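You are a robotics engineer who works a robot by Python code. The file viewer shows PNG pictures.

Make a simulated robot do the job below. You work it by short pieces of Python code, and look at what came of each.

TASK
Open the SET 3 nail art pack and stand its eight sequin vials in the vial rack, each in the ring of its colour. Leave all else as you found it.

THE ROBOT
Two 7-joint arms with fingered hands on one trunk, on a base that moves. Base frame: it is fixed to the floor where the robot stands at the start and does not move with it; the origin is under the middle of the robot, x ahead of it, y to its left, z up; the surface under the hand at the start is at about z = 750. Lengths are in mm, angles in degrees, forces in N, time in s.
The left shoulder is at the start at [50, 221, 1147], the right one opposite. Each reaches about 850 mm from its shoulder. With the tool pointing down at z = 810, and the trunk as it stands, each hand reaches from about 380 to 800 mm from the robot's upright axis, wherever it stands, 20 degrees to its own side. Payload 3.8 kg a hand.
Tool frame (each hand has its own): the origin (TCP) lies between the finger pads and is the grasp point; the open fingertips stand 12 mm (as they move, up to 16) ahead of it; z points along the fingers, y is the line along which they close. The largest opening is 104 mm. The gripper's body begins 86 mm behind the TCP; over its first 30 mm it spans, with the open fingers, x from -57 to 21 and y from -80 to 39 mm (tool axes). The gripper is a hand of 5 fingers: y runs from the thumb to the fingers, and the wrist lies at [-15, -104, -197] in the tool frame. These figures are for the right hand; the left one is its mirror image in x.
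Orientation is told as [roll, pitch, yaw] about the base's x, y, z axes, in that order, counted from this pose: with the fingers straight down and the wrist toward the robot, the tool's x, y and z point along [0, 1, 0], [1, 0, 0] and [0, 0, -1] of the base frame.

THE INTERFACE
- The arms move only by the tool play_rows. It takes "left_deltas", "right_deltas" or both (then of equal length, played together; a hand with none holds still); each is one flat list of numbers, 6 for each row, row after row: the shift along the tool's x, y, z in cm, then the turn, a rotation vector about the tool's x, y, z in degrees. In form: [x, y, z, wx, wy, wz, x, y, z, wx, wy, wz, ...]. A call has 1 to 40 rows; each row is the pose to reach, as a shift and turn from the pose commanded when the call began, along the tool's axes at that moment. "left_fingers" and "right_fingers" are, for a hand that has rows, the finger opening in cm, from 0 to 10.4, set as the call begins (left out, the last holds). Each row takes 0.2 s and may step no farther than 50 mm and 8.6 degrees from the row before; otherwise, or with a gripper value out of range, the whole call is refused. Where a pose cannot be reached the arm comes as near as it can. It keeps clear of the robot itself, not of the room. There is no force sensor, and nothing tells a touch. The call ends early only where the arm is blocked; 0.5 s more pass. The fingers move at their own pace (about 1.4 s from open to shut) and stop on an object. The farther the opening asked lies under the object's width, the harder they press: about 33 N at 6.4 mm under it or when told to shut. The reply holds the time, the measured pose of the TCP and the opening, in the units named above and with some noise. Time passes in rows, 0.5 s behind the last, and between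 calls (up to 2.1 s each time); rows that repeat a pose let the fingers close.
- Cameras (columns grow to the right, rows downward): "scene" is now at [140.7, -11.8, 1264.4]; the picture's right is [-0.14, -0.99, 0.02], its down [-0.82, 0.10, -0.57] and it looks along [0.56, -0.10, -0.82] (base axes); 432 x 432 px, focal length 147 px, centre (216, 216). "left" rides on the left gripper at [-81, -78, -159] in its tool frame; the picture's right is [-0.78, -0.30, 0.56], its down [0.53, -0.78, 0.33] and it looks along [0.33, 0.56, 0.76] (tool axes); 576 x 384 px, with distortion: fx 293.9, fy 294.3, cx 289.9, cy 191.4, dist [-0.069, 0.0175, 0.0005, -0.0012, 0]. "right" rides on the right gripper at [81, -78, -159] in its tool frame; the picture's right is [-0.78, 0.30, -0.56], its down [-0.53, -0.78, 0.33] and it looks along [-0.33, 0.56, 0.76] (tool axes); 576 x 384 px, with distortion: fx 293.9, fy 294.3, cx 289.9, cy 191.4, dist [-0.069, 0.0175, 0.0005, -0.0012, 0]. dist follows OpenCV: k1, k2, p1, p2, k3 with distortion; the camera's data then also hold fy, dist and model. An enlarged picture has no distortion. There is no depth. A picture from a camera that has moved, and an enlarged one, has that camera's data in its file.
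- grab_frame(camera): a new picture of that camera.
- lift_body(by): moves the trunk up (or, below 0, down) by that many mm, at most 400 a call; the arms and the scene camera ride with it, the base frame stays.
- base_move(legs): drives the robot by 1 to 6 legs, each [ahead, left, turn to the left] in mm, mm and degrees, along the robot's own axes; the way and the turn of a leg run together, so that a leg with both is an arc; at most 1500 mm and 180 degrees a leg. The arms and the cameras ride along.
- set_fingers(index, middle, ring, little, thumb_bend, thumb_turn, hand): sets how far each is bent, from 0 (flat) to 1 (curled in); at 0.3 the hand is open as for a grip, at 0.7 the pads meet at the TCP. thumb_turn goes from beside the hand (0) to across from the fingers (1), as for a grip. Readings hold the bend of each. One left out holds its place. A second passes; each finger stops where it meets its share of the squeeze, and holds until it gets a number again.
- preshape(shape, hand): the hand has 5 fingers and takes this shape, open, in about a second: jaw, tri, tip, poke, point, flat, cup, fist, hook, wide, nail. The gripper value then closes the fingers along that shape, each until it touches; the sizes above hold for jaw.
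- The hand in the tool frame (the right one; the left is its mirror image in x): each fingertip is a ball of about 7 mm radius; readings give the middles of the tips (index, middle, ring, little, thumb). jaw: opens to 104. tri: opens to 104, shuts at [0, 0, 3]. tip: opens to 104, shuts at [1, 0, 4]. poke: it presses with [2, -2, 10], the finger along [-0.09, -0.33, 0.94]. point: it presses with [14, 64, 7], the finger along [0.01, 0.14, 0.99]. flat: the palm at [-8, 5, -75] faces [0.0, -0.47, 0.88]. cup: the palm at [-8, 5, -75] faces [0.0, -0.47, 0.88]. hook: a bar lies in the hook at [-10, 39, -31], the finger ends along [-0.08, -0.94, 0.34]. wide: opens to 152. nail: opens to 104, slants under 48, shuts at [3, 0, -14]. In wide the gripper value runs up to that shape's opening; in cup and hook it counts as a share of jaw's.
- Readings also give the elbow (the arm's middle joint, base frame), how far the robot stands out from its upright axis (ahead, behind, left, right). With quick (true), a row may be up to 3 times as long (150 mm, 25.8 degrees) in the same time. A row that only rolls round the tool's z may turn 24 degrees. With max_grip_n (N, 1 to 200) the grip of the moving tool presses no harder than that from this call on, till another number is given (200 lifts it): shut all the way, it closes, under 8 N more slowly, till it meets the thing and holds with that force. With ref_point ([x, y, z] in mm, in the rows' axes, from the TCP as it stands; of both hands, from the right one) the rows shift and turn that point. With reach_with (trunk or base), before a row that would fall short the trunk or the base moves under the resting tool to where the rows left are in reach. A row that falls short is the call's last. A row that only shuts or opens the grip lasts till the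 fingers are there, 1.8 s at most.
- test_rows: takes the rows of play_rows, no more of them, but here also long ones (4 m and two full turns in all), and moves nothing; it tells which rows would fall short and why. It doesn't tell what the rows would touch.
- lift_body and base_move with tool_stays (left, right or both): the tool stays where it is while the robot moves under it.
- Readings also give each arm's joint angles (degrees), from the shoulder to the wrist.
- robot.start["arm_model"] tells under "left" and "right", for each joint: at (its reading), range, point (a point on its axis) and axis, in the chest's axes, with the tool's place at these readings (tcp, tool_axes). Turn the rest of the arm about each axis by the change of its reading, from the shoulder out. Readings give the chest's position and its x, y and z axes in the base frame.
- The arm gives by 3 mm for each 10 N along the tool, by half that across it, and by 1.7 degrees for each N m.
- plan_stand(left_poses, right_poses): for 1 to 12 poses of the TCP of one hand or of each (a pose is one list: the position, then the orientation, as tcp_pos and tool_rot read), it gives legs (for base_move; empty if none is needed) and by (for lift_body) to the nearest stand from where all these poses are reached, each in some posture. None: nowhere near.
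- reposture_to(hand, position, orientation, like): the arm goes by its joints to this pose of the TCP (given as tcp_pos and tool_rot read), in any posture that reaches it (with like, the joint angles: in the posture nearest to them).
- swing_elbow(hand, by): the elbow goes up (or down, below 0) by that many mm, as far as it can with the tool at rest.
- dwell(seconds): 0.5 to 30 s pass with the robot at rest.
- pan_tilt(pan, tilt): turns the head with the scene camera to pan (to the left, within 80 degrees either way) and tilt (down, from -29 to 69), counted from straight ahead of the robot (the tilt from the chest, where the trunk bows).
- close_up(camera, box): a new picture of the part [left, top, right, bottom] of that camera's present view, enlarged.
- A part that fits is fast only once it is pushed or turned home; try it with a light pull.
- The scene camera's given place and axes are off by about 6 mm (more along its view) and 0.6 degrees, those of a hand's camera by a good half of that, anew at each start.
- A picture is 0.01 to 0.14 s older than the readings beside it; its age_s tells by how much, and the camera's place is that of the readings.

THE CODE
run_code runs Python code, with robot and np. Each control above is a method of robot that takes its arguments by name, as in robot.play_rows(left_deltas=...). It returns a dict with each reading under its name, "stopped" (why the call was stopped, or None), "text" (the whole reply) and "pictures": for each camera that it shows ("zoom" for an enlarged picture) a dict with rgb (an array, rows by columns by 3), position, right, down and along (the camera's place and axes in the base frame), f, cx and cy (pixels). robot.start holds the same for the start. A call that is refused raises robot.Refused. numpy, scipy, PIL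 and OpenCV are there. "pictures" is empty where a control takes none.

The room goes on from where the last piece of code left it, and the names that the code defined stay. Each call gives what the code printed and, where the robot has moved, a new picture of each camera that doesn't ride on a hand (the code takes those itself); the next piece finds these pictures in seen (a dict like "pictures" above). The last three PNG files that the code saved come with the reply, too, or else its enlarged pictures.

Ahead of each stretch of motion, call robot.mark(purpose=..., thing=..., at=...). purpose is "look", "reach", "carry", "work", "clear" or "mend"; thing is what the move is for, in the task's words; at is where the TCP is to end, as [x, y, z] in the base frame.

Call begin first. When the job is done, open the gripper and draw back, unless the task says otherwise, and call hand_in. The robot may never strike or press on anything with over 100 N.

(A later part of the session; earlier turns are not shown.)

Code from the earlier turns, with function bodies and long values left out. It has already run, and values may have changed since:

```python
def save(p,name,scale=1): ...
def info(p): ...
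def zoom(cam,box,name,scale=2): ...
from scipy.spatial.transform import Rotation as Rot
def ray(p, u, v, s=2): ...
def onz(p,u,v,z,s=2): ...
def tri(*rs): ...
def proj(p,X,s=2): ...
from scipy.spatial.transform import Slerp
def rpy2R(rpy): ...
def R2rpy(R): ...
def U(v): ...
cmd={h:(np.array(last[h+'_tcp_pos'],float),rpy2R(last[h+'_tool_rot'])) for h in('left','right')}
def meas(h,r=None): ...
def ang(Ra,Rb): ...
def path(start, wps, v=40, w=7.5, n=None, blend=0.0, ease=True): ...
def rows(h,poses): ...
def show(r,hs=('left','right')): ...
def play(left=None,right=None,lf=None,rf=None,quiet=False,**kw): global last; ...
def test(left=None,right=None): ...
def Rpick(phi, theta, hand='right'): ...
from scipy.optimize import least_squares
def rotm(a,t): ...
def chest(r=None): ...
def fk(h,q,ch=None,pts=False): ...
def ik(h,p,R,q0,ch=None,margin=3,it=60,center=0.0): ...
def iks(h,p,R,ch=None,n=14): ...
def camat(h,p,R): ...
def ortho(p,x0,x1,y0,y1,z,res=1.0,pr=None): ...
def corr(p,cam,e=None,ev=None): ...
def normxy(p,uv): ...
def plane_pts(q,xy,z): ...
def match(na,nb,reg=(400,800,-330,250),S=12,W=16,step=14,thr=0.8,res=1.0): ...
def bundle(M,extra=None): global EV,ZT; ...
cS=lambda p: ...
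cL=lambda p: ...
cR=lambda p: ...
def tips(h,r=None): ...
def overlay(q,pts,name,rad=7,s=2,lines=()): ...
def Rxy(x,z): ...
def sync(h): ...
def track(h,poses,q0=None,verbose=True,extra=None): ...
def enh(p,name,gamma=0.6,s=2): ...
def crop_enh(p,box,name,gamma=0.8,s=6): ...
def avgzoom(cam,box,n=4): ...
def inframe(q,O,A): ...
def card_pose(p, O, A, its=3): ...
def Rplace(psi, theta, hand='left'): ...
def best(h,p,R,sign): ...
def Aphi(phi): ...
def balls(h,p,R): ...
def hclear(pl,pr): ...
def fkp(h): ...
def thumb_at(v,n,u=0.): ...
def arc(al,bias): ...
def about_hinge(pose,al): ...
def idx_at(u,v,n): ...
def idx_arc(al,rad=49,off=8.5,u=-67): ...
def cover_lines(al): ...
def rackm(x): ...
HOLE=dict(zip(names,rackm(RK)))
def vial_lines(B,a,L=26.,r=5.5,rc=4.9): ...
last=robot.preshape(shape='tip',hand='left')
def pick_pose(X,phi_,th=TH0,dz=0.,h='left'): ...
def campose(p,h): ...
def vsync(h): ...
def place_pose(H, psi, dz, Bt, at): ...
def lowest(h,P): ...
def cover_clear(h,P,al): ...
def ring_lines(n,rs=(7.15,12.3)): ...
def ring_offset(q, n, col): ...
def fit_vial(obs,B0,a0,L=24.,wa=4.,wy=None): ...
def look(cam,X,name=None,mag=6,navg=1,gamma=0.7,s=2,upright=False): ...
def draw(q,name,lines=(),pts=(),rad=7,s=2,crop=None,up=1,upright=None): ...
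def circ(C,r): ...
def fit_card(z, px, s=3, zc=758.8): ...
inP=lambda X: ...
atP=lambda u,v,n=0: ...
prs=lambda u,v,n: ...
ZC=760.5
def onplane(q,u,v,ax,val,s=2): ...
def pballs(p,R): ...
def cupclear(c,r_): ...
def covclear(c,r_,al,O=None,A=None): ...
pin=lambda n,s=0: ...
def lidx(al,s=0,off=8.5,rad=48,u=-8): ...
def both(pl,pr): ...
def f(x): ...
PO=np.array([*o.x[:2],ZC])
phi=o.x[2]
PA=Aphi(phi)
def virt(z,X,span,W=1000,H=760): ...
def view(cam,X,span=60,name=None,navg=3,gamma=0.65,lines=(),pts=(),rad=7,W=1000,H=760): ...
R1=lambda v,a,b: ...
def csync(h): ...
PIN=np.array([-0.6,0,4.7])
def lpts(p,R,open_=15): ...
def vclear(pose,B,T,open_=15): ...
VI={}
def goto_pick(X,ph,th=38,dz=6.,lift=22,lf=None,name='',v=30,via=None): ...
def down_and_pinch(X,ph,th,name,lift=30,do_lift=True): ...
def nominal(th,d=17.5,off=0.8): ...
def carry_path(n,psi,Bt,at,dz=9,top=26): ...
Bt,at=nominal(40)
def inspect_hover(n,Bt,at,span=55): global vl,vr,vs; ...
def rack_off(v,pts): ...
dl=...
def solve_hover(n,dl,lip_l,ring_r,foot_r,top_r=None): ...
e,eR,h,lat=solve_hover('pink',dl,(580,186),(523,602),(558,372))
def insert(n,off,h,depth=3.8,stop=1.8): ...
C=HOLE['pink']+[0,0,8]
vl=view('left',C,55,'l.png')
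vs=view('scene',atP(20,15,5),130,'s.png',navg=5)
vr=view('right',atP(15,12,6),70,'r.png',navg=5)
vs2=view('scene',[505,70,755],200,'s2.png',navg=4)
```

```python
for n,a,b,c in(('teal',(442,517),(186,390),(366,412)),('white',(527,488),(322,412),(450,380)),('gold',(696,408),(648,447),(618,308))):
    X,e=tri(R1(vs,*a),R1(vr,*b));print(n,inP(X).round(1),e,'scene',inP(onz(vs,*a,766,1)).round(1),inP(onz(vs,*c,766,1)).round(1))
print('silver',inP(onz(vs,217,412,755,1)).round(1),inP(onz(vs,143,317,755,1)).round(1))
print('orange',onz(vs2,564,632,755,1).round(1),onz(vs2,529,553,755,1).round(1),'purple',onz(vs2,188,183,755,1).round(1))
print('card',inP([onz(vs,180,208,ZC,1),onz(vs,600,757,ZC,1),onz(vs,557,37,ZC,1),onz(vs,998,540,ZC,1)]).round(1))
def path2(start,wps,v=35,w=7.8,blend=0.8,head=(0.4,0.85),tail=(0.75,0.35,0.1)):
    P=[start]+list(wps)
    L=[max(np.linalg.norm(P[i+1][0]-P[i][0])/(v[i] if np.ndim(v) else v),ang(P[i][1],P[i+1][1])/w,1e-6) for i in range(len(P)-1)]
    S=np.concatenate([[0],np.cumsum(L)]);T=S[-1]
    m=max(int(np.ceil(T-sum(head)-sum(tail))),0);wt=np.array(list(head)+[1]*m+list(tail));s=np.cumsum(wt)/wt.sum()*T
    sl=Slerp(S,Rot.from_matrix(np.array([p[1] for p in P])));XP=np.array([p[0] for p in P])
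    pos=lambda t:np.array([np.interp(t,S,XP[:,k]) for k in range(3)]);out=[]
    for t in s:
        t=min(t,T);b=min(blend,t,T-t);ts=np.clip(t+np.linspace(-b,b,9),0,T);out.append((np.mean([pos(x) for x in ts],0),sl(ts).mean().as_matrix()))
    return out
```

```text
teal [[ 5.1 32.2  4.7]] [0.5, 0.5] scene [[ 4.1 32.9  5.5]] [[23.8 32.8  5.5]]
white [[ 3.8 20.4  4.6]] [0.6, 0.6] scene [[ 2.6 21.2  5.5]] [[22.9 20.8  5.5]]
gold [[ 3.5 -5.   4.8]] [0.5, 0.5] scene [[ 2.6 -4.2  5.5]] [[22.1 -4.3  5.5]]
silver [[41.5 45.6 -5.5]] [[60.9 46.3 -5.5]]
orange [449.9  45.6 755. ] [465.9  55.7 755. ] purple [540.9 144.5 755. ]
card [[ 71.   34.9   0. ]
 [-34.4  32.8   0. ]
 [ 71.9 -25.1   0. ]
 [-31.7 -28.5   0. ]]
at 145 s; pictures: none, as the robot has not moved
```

```python
def release(n,lf=13):
    p,R=cmd['left'];robot.mark(purpose='clear',thing=n+' sequin vial',at=[float(x) for x in p+[0,0,24]])
    return play(left=[(p+[0,0,0.5],R),(p+[0,0,3],R),(p+[0,0,12],R),(p+[0,0,24],R)],lf=lf,quiet=True)
def approach(X,ph,th,dz,lf,name,top=26,at=None):
    p,R=cmd['left'];tg=pick_pose(X,ph,th,dz);Rm_=Rot.from_matrix([R,tg[1]])
    w=[(np.array([*(0.55*p[:2]+0.45*tg[0][:2]),max(p[2]+8,tg[0][2]+top+10)]),Rm_.mean([0.55,0.45]).as_matrix()),(tg[0]+[0,0,top],Rm_.mean([0.06,0.94]).as_matrix()),tg]
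    P=path2((p,R),w,v=[35,35,16],w=8.0,blend=1.0)
    return P
release('pink')
Xs=atP(-8,14.3,8.8);P=approach(Xs,phi,38,5,23.5,'white sequin vial');print(len(P))
print([(covclear(*lpts(*x,23.5)[:2],121,PO+3*PA[:,1])[0],int((lambda c:(c[0][:,2]-c[1]).min())(lpts(*x)))) for x in P])
print('at the end of the push',covclear(*lpts(*pick_pose(atP(15,14.3,8.8),phi,38),23.5)[:2],121,PO+3*PA[:,1]))
robot.mark(purpose='reach',thing='white sequin vial',at=[float(x) for x in P[-1][0]])
r=play(left=P,lf=23.5)
keep=cmd['left'];p,R=csync('left');cmd['left']=keep;print('pinch pt',inP(p+R@PIN).round(1),r['left_fingertips'][0],r['left_fingertips'][4])
vl=view('left',atP(5,14,8),75,'l.png');vr=view('right',atP(5,12,8),75,'r.png',navg=4);vs=view('scene',HOLE['pink'],130,'s.png')
```

```text
22
[(95, 792), (91, 792), (86, 792), (83, 792), (81, 793), (80, 793), (79, 794), (78, 794), (74, 794), (69, 792), (65, 792), (60, 791), (56, 791), (50, 790), (45, 790), (39, 791), (34, 791), (29, 790), (23, 782), (17, 773), (14, 767), (13, 766)]
at the end of the push (11, 14)
t 152.2 stopped None
left [509.6, -87.5, 778.4] [51.8, -0.2, -68.9] gap 18.9 q [62.8, 16.6, -94.5, 97.5, -7.0, -61.6, 19.5] err [-0.3  1.6  0.7] 0.4
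pinch pt [[-8.2 15.7 14. ]] [-0.5, 19.4, 5.4] [0.0, -19.0, 3.4]
at 152 s; pictures: scene, l.png, r.png, s.png
```

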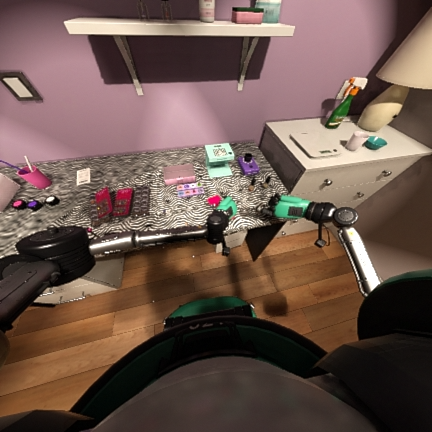

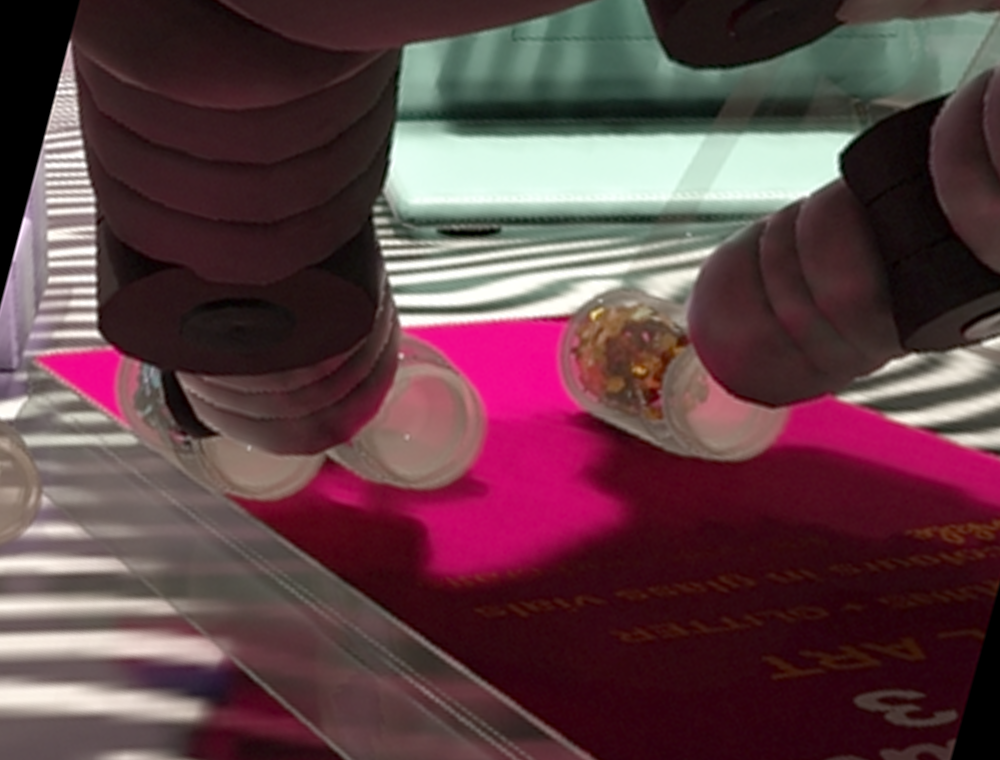

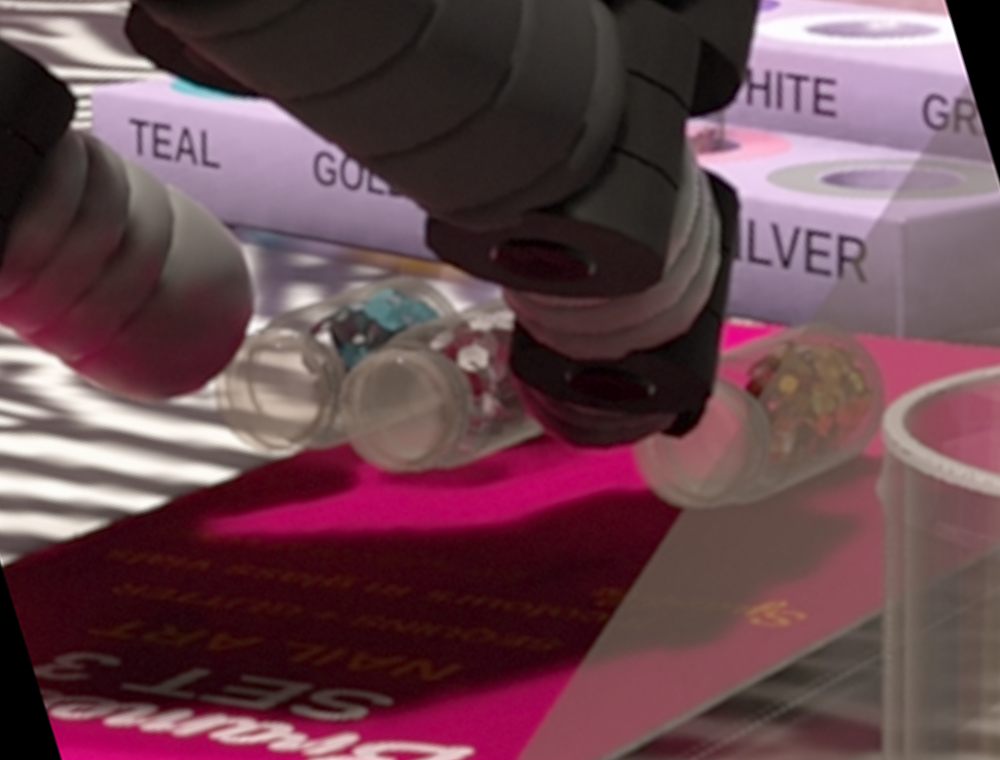

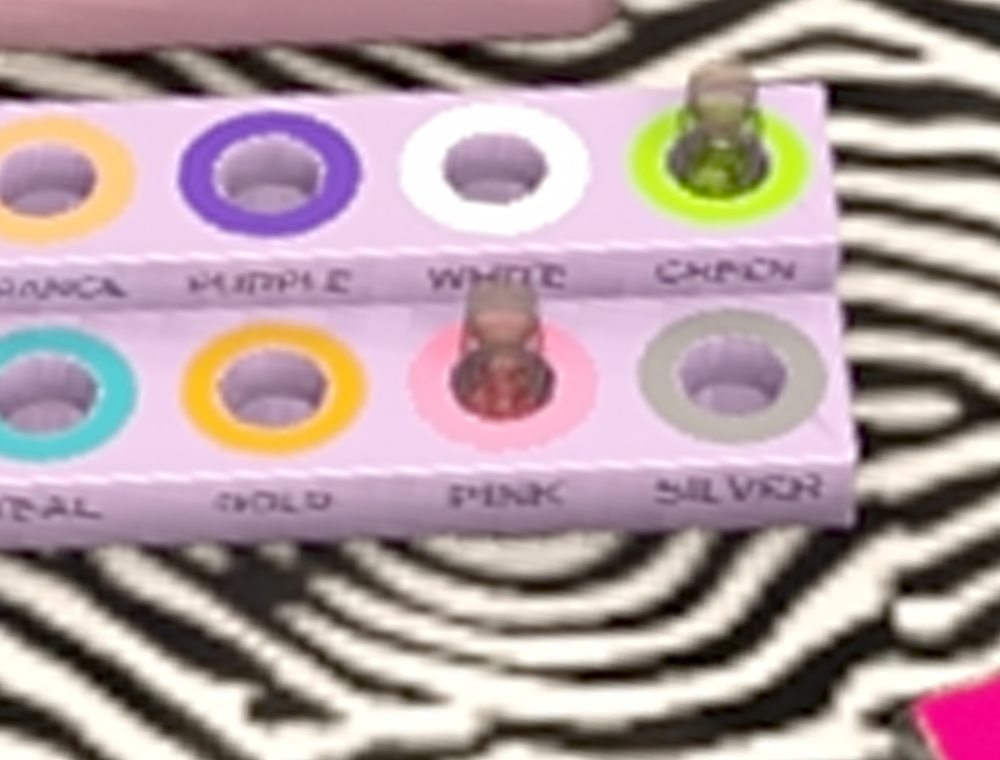

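```python
for n,a,b in(('thumb',(300,350),(155,301)),('index',(778,316),(606,352)),('teal',(258,430),(280,392)),('white',(416,424),(405,410)),('gold',(725,398),(700,445))):
    X,e=tri(R1(vl,*a),R1(vr,*b));print(n,inP(X).round(1),e)
print(inP(cmd['left'][0]+cmd['left'][1]@PIN).round(1),inP(onz(vl,620,350,766,1)).round(1))
```

```text
thumb [[-8.4 34.  14.1]] [0.1, 0.1]
index [[-6.7 -3.2 13.6]] [0.0, 0.0]
teal [[ 6.8 32.4  5. ]] [0.3, 0.3]
white [[ 5.6 20.5  4.8]] [0.2, 0.2]
gold [[ 4.9 -4.9  5. ]] [0.2, 0.2]
[[-8.  14.3 13.8]] [[24.6 -4.9  5.5]]
at 152 s; pictures: none, as the robot has not moved
```

```python
def camnow(h='left'): return campose(robot.grab_frame(camera=h)['pictures'][h],h)
pp=lambda u,v,n:pick_pose(atP(u,v,n),phi,38)
robot.mark(purpose='work',thing='teal and gold sequin vials (push them clear of the white one)',at=[float(x) for x in pp(13.5,14,8.6)[0]])
play(left=[pp(-7,14,10.5),pp(-5.5,14,9),pp(-4.8,14,8.7)],quiet=True)
p,R=camnow();m=inP(p+R@PIN)[0];print(m.round(1))
dv=np.clip(15.1-m[1],-1.5,1.5)*0.8;dn=np.clip(8.8-m[2],-1,2)*0.8
r=play(left=[pp(u,14+dv,8.7+dn) for u in(-3,0,4,8,11.5,13.2,13.5)],quiet=True)
p,R=camnow();print(inP(p+R@PIN).round(1),r['clock'])
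vl=view('left',atP(20,14,8),75,'l.png',navg=1);vr=view('right',atP(20,12,8),75,'r.png',navg=2);vs=view('scene',atP(30,15,5),130,'s.png',navg=2)
```

```text
[-4.9 15.3  9. ]
[[11.9 14.8  8. ]] 154.7
at 155 s; pictures: scene, l.png, r.png, s.png
```

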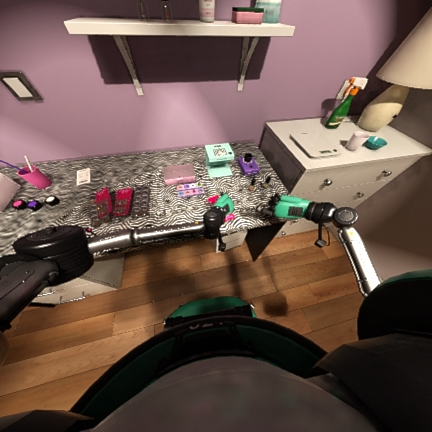

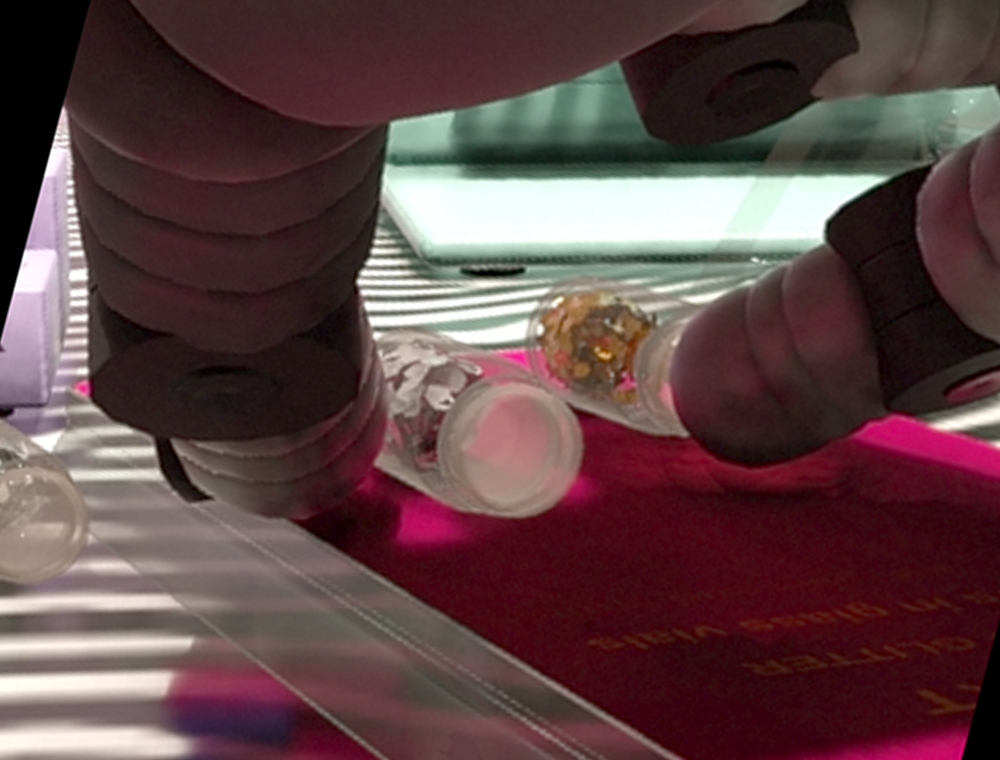

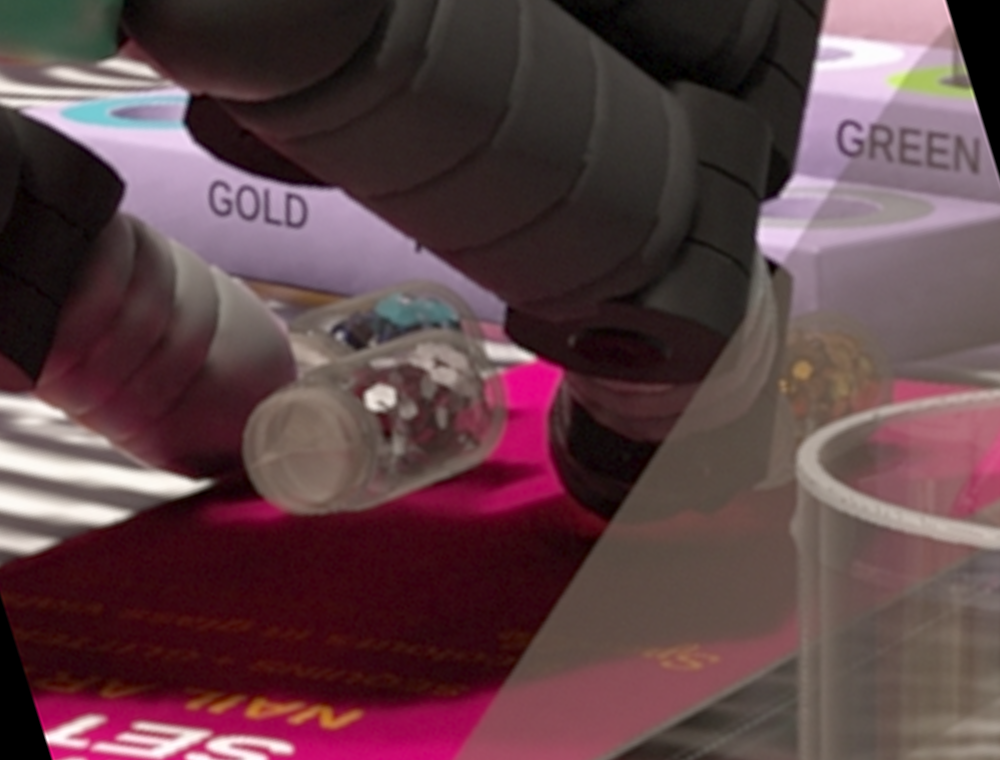

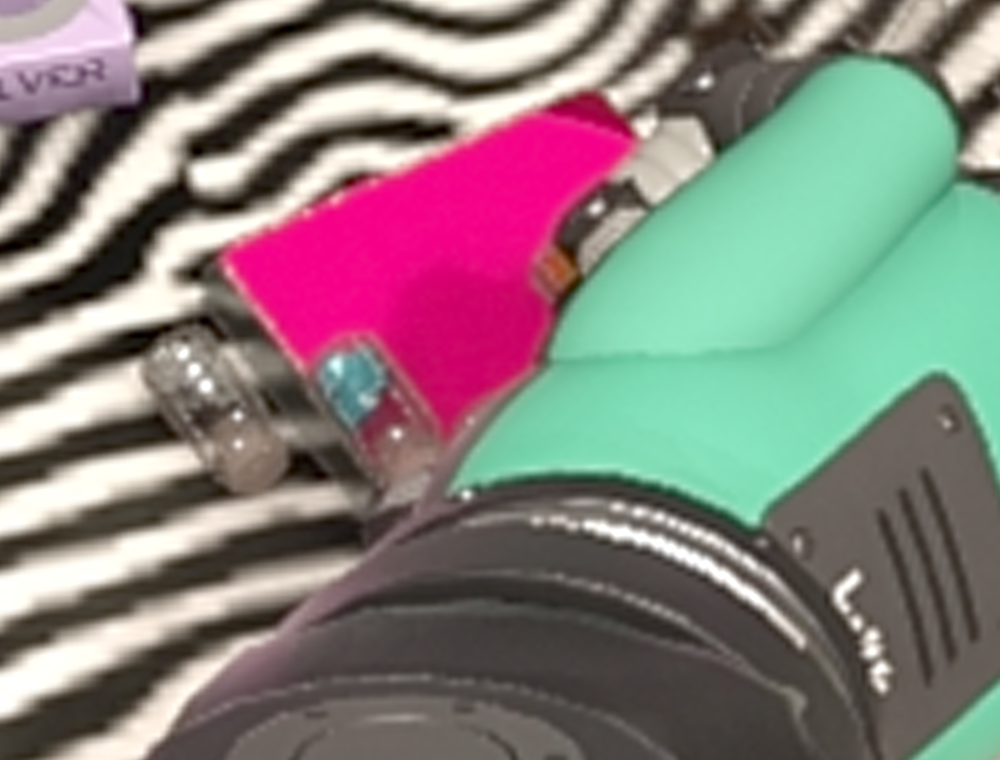

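```python
X,e=tri(R1(vl,514,452),R1(vr,305,453));w=inP(X)[0];print(w.round(1),e,inP(onz(vl,412,395,765.5,1)).round(1))
c=inP(cmd['left'][0]+cmd['left'][1]@PIN)[0];print('cmd',c.round(1))
robot.mark(purpose='reach',thing='white sequin vial',at=[float(x) for x in pp(w[0]+4.8,w[1],8)[0]])
play(left=[pp(w[0]+5,c[1]+1,c[2]),pp(w[0]+4.8,w[1]-0.8,c[2])],quiet=True)
p,R=camnow();print(inP(p+R@PIN).round(1))
r=play(left=[cmd['left']],lf=0,max_grip_n=5,quiet=True);print('gap',r['left_finger_gap'],r['left_fingertips'][0],r['left_fingertips'][4],r['clock'])
p,R=camnow();print(inP(p+R@PIN).round(1))
p,R=cmd['left']
robot.mark(purpose='carry',thing='white sequin vial',at=[float(x) for x in HOLE['white']+[0,0,20]])
r=play(left=[(p+[0,0,z]-PA[:,0]*b,R) for z,b in((5,1),(16,2),(28,2))])
vl=view('left',atP(25,15,18),100,'l.png',navg=1);vr=view('right',atP(25,15,18),100,'r.png',navg=2)
```

```text
[ 4.1 19.6  5.2] [0.6, 0.6] [[31.9 16.5  5. ]]
cmd [13.5 13.9  8.5]
[[ 7.5 21.2  9.4]]
gap 5.9 [-1.0, 8.7, 4.1] [-0.1, -10.6, 2.9] 157.0
[[ 7.1 20.8 10. ]]
t 158.3 stopped None
left [519.8, -78.7, 800.5] [51.9, -0.2, -69.5] gap 0.1 q [65.8, 18.9, -93.3, 100.2, -3.2, -61.4, 17.4] err [-2.5  0.9  0.1] 0.4
at 158 s; pictures: scene, l.png, r.png
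```

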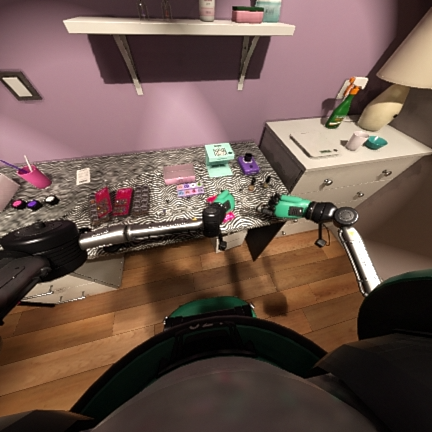

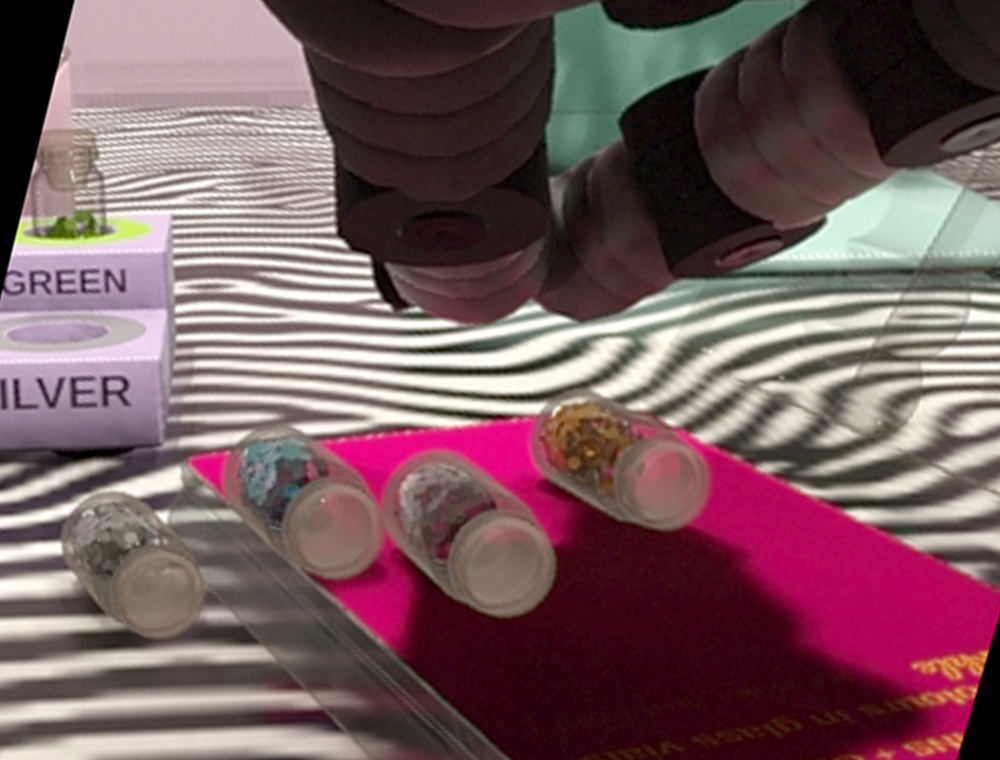

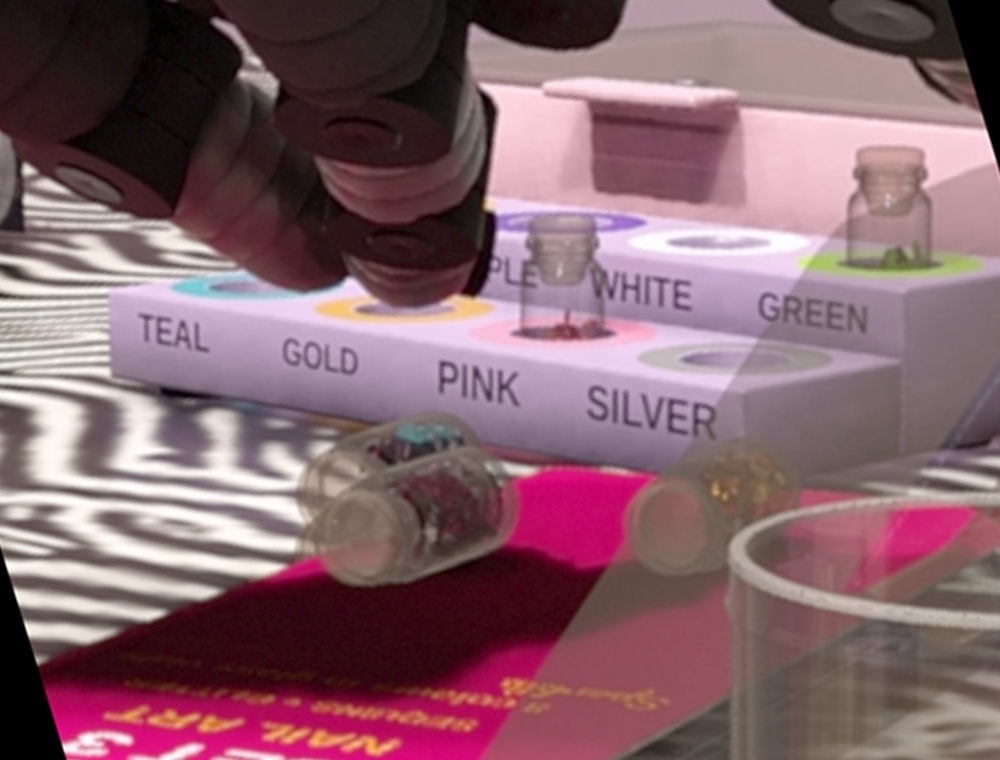

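```python
vl=view('left',atP(20,14,6),70,'l.png',navg=3);vr=view('right',atP(20,14,6),70,'r.png',navg=5);vs=view('scene',atP(30,15,5),130,'s.png',navg=3)
```

```text
at 158 s; pictures: l.png, r.png, s.png
```

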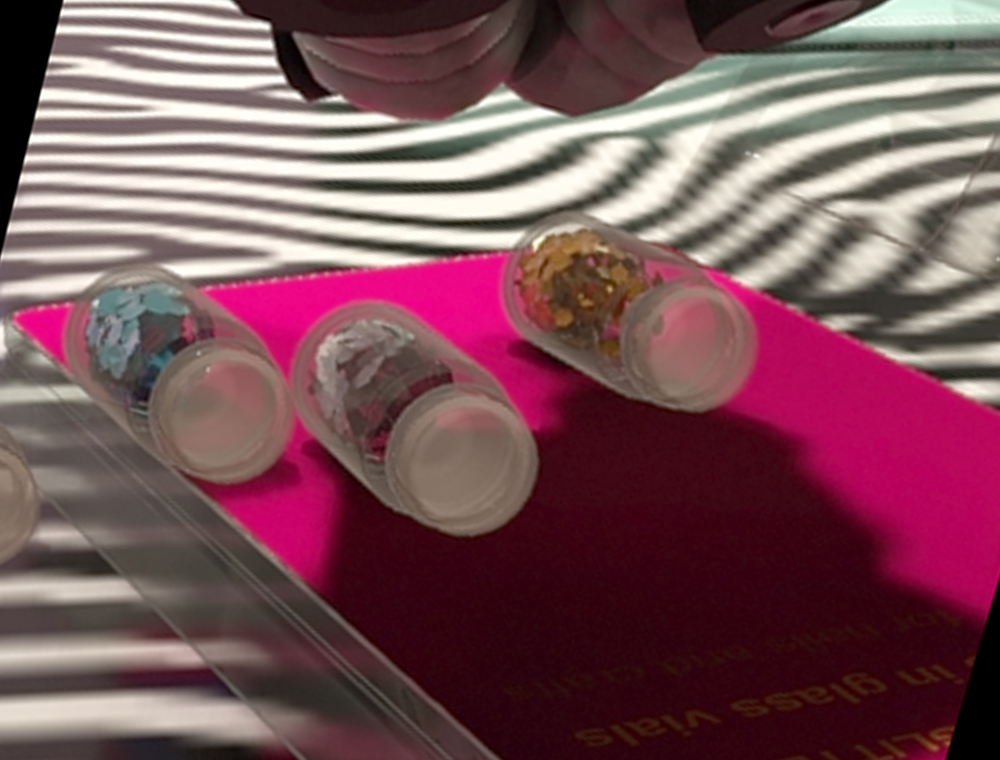

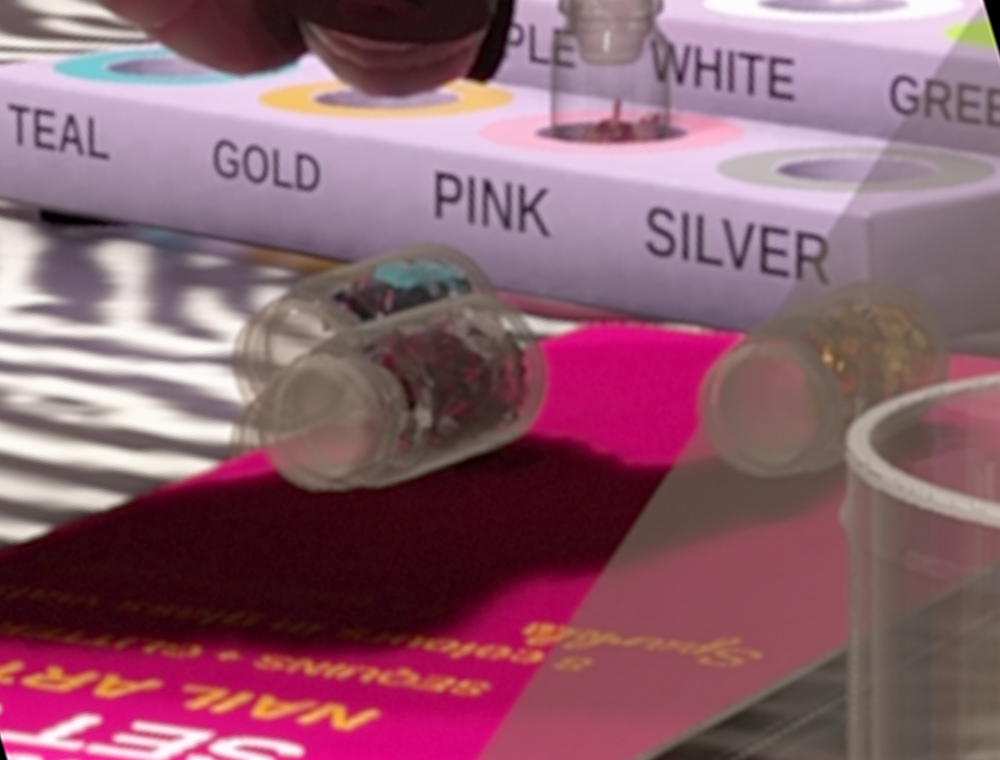

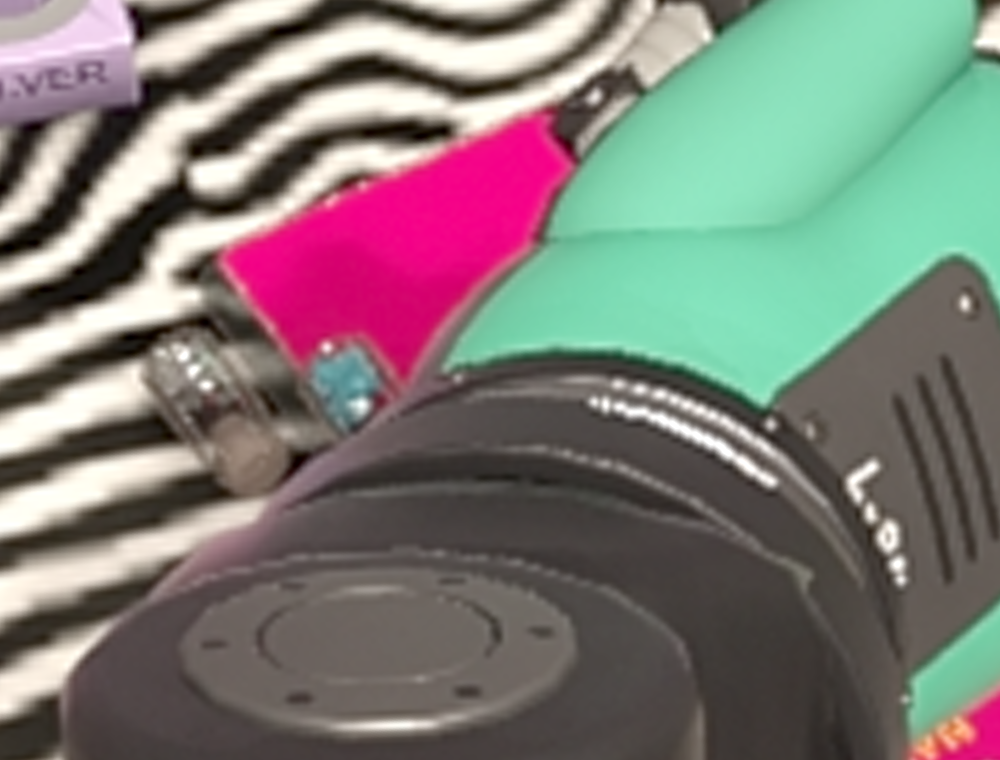

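```python
def locate(n,lipL,lipR,botL,zc=None):
    X,e=tri(R1(vl,*lipL),R1(vr,*lipR)) if lipR else (onz(vl,*lipL,zc,1),None)
    Bq=onz(vl,*botL,X[2],1);a=U(Bq-X);ph=np.degrees(np.arctan2(a[1],a[0]));VI[n]=(X+22.5*a,X-1.4*a)
    print(n,'lip',X.round(1),inP(X).round(1),e,'len',np.linalg.norm(Bq-X).round(1),'heading',round(ph,1));return X,ph
Xw,phw=locate('white',(465,464),(325,424),(366,375));Xt,pht=locate('teal',(222,415),(298,356),(138,338));Xg,phg=locate('gold',(692,347),(765,405),(574,285))
for du in(4.5,5.5):
    P_=pick_pose(Xw+du*Aphi(phw)[:,0]+[0,0,2.3],phw,38);print(du,{n:vclear(P_,*VI[n]) for n in('teal','white','gold')})
```

```text
white lip [526.  -75.3 764.8] [[ 8.6 21.5  4.3]] [0.1, 0.1] len 21.3 heading 17.3
teal lip [536.7 -58.9 765.3] [[24.4 33.   4.8]] [0.3, 0.3] len 19.4 heading 20.6
gold lip [550.8 -93.1 765.3] [[25.4 -4.   4.8]] [0.1, 0.1] len 18.7 heading 23.8
4.5 {'teal': (1.2, 3), 'white': (1.7, 3), 'gold': (5.3, 0)}
5.5 {'teal': (0.3, 3), 'white': (1.7, 3), 'gold': (4.4, 0)}
at 158 s; pictures: none, as the robot has not moved
```

```python
def settle_to(X,ph,th,tol=(1.1,1.0,0.7),tries=3):
    # small corrections until the pinch point is on X
    A=Aphi(ph)
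    for i in range(tries):
        p,R=camnow();e=p+R@PIN-X;ea=e@A;print('  pinch err',ea.round(1))
        if (abs(ea)<=tol).all(): return True
        pc,Rc=cmd['left'];k=1.0 if np.linalg.norm(e)>2.5 else 0.85
        tgt=pc-k*e
        play(left=[(pc+(tgt-pc)*0.75,Rc),(tgt,Rc)],quiet=True)
    p,R=camnow();ea=(p+R@PIN-X)@A;print('  pinch err',ea.round(1));return bool((abs(ea)<=np.array(tol)*1.3).all())
def pinch():
    r=play(left=[cmd['left']],lf=0,max_grip_n=5,quiet=True);print('gap',r['left_finger_gap'],r['left_fingertips'][0],r['left_fingertips'][4],r['clock']);return r
X=Xw+4.5*Aphi(phw)[:,0];X[2]=767.9
p,R=csync('left');tg=pick_pose(X-2*Aphi(phw)[:,0],phw,38,3.)
robot.mark(purpose='mend',thing='white sequin vial (grip it anew)',at=[float(x) for x in pick_pose(X,phw,38)[0]])
play(left=path2((p,R),[(tg[0]+[0,0,14],tg[1]),tg],v=12,blend=0.5),lf=15,quiet=True)
ok=settle_to(X,phw,38);print(ok)
if ok: r=pinch()
vl=view('left',atP(15,18,8),60,'l.png',navg=1);vr=view('right',atP(15,18,8),60,'r.png',navg=2)
```

```text
pinch err [-0.6 -0.5  3.5]
  pinch err [ 1.   1.2 -0.3]
  pinch err [-0.1  0.7 -0.7]
True
gap 9.8 [-1.2, 10.4, 3.8] [0.2, -12.1, 3.3] 161.6
at 162 s; pictures: scene, l.png, r.png
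```

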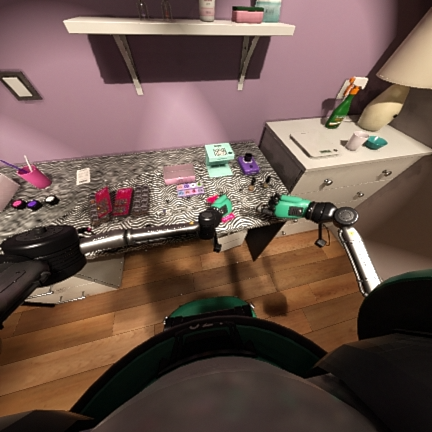

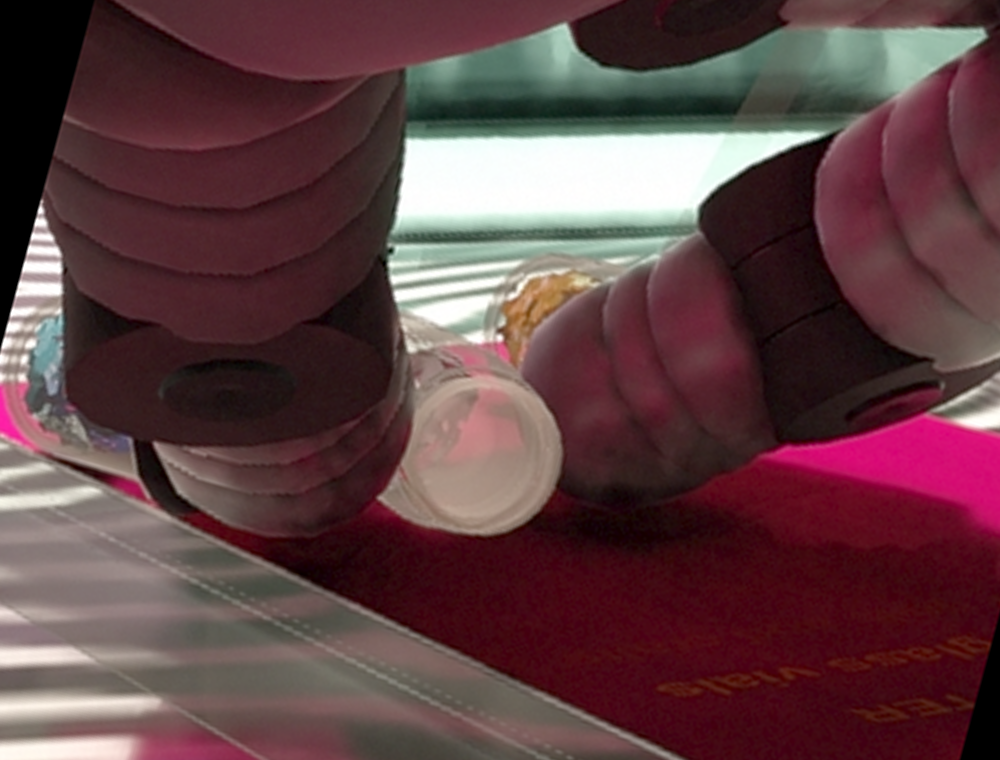

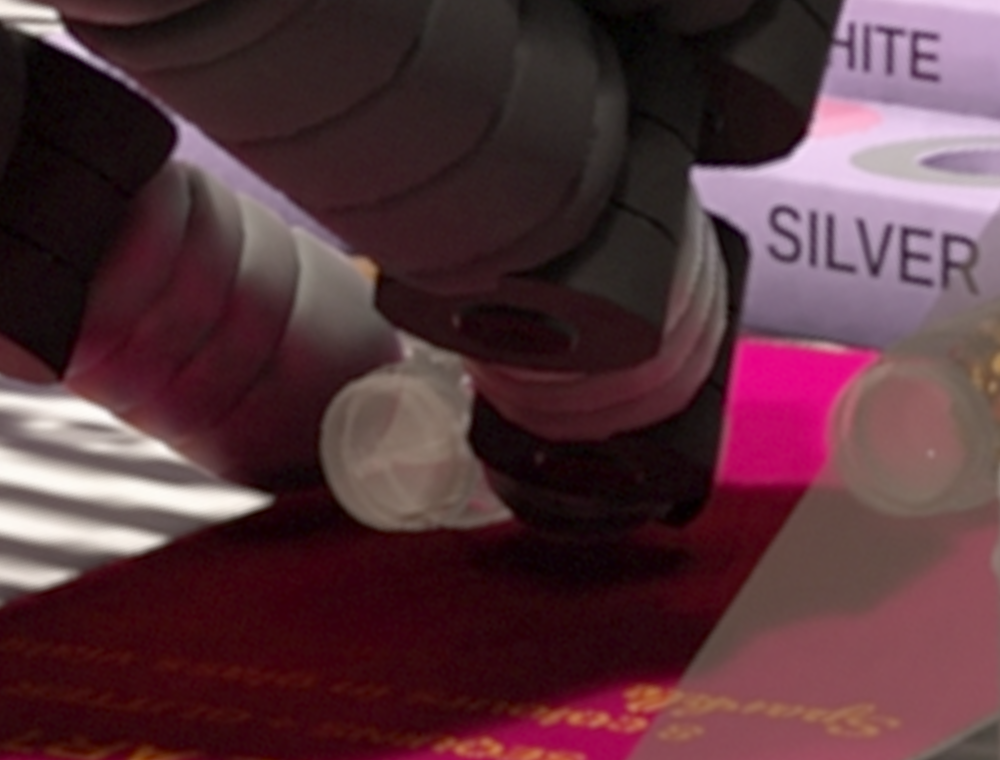

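```python
def carry(n,psi,th=38,dz=6.,back=0.,ph=0.):
    global Bt,at
    Bt,at=nominal(th,d=17.0,off=0.8);Bt=Bt+np.array([-1.0,0,0.5])*0
    p,R=cmd['left'];H=HOLE[n]+[1.8,-1.0,0];E=place_pose(H,psi,dz,Bt,at)
    robot.mark(purpose='carry',thing=n+' sequin vial',at=[float(x) for x in E[0]])
    r=play(left=[(p+[0,0,z]-Aphi(ph)[:,0]*back*k,R) for z,k in((2,0.3),(9,0.8),(20,1))],quiet=True)
    ft=np.array(r['left_fingertips']);sep=np.linalg.norm(ft[0]-ft[4]);print('lifted: gap',r['left_finger_gap'],'tips apart',sep.round(1))
    if sep<18: return False
    p,R=csync('left');Rm_=Rot.from_matrix([R,E[1]])
    w=[(np.array([*(0.8*p[:2]+0.2*E[0][:2]),812]),Rm_.mean([0.8,0.2]).as_matrix()),(np.array([*(0.3*p[:2]+0.7*E[0][:2]),822]),Rm_.mean([0.3,0.7]).as_matrix()),(np.array([*E[0][:2],max(E[0][2]+16,814)]),Rm_.mean([0.05,0.95]).as_matrix()),E]
    P=path2((p,R),w,v=[35,35,35,14],w=8.0,blend=1.0)
    cl=[]
    for x in P:
        B=x[0]+x[1]@Bt;cl.append(min([vclear(x,HOLE[k],HOLE[k]+[0,0,15.5],7)[0] for k in DONE]+[np.hypot(max(np.linalg.norm((B-HOLE[k])[:2])-11,0),max(B[2]-HOLE[k][2]-15.5,0)) for k in DONE]))
    print(len(P),'rows; least clearance to standing vials',round(min(cl),1))
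    if min(cl)<3: return False
    r=play(left=P);return True
DONE=['green','pink']
ok=carry('white',-58,back=1.5,ph=phw)
def inspect_hover(n,span=55):
    global vl,vr
    p,R=camnow();B=p+R@Bt;a=R@at;print('model foot',(B-HOLE[n]).round(1))
    C=HOLE[n]+[1.5,-1,12]
    vl=view('left',C,span*1.3,'l.png');vr=view('right',C,span,'r.png',navg=6)
if ok: inspect_hover('white')
else: vl=view('left',atP(25,15,18),100,'l.png',navg=1)
```

```text
lifted: gap 7.9 tips apart 20.6
20 rows; least clearance to standing vials 13.9
t 167.6 stopped None
left [658.5, 16.8, 802.3] [-38.1, -0.3, 31.9] gap 7.9 q [44.2, 14.3, -45.4, 80.5, 3.7, -55.8, 92.8] err [-1.1 -1.2  2.5] 0.3
model foot [ 0.7 -4.2  7.4]
at 168 s; pictures: scene, l.png, r.png
```

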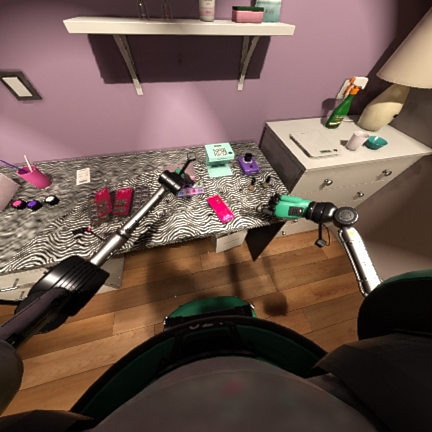

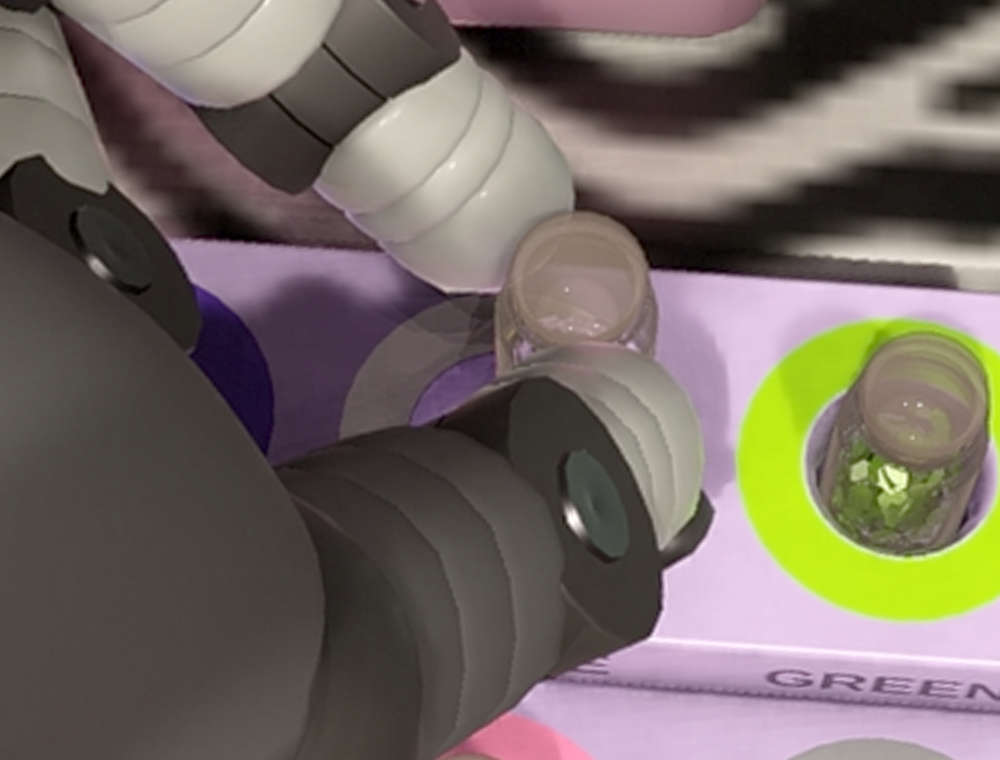

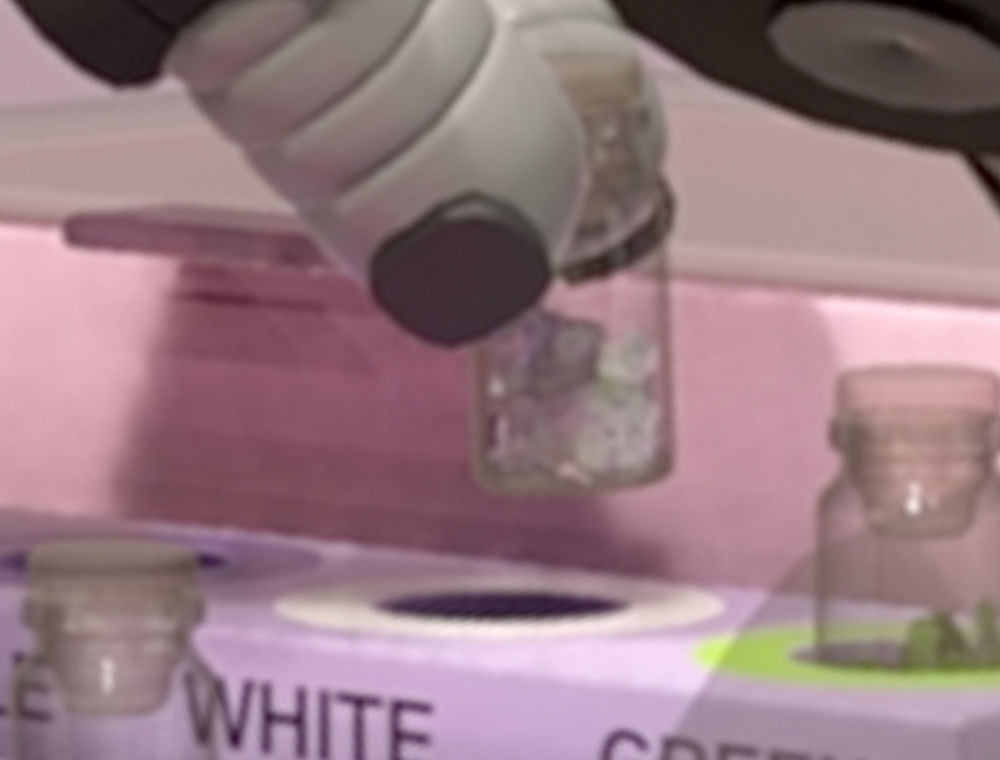

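```python
dl=rack_off(vl,[('green',12.3,[(738,460),(900,319),(910,620),(790,362)]),('white',12.3,[(342,430),(400,328),(490,293)]),('white',7.15,[(412,420),(490,355)]),('purple',12.3,[(273,400),(240,320)])])
def solve2(n,dl,lip_l,ring_r,foot_r,top_r):
    e,eR,h,lat=solve_hover(n,dl,lip_l,ring_r,foot_r,top_r)
    sc=vr['f']/np.linalg.norm(HOLE[n]-vr['position']);eT=(top_r[0]-ring_r[0])/sc
    # top: blend of the left camera's answer and the two-ray crossing; foot: the top plus the lean seen from the right
    M_=np.array([vl['right'][:2],lat[:2]]);x=np.linalg.solve(M_,[e@vl['right'],eT]);top=0.6*e[:2]+0.4*x
    a=U(camnow()[1][:,1]*[1,1,0]);ln=np.array([a[1],-a[0]]);lean=(eR-eT)/(ln@lat[:2])
    foot=top+lean*ln;foot=foot+0.5*(eR-foot@lat[:2])*lat[:2]
    print('crossing',x.round(2),'top',top.round(2),'foot',foot.round(2));return foot,top,h
foot,top,h=solve2('white',dl,(580,281),(501,605),(575,483),(561,58))
```

```text
rack off [ 1.93 -1.39] rms 0.18
height 6.8 lip offset by left cam [-0.34 -4.97] its lateral part 3.22 foot lateral by right cam 4.08 top lateral 3.31
crossing [-0.2  -4.95] top [-0.28 -4.96] foot [ 0.16 -5.65]
at 168 s; pictures: none, as the robot has not moved
```

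```python
def insert2(n,off,h,depth=4.0,stop=1.6):
    p0,R=camnow();ctr=p0-np.array([off[0],off[1],h]);bias=cmd['left'][0]-p0;Rc=cmd['left'][1]
    robot.mark(purpose='carry',thing=n+' sequin vial',at=[float(x) for x in ctr-[0,0,depth]])
    T=lambda z:(ctr+bias+[0,0,z],Rc)
    a=cmd['left'][0];b=T(stop)[0]
    play(left=[(a+(b-a)*[0.7,0.7,0.5],Rc),(a+(b-a)*[1,1,0.9],Rc),(b,Rc)],quiet=True)
    p,_=camnow();e=p-ctr-[0,0,stop];print('at rim',(p-ctr).round(1));bias=bias-0.85*e
    play(left=[T(min(stop,1.)),T(-depth/2+0.5),T(-depth+0.4),T(-depth)],quiet=True)
    p,_=camnow();print('in',(p-ctr).round(1),last['left_finger_gap'],last['clock']);return p-ctr
e=insert2('white',foot,h)
C=HOLE['white']+[1.5,-1,8];vl=view('left',C,65,'l.png');vr=view('right',C,55,'r.png',navg=4);vs=view('scene',atP(30,15,5),130,'s.png',navg=4)
```

```text
at rim [ 0.3 -0.2  3.6]
in [-0.8 -0.2 -5.9] 7.3 169.9
at 170 s; pictures: scene, l.png, r.png, s.png
```

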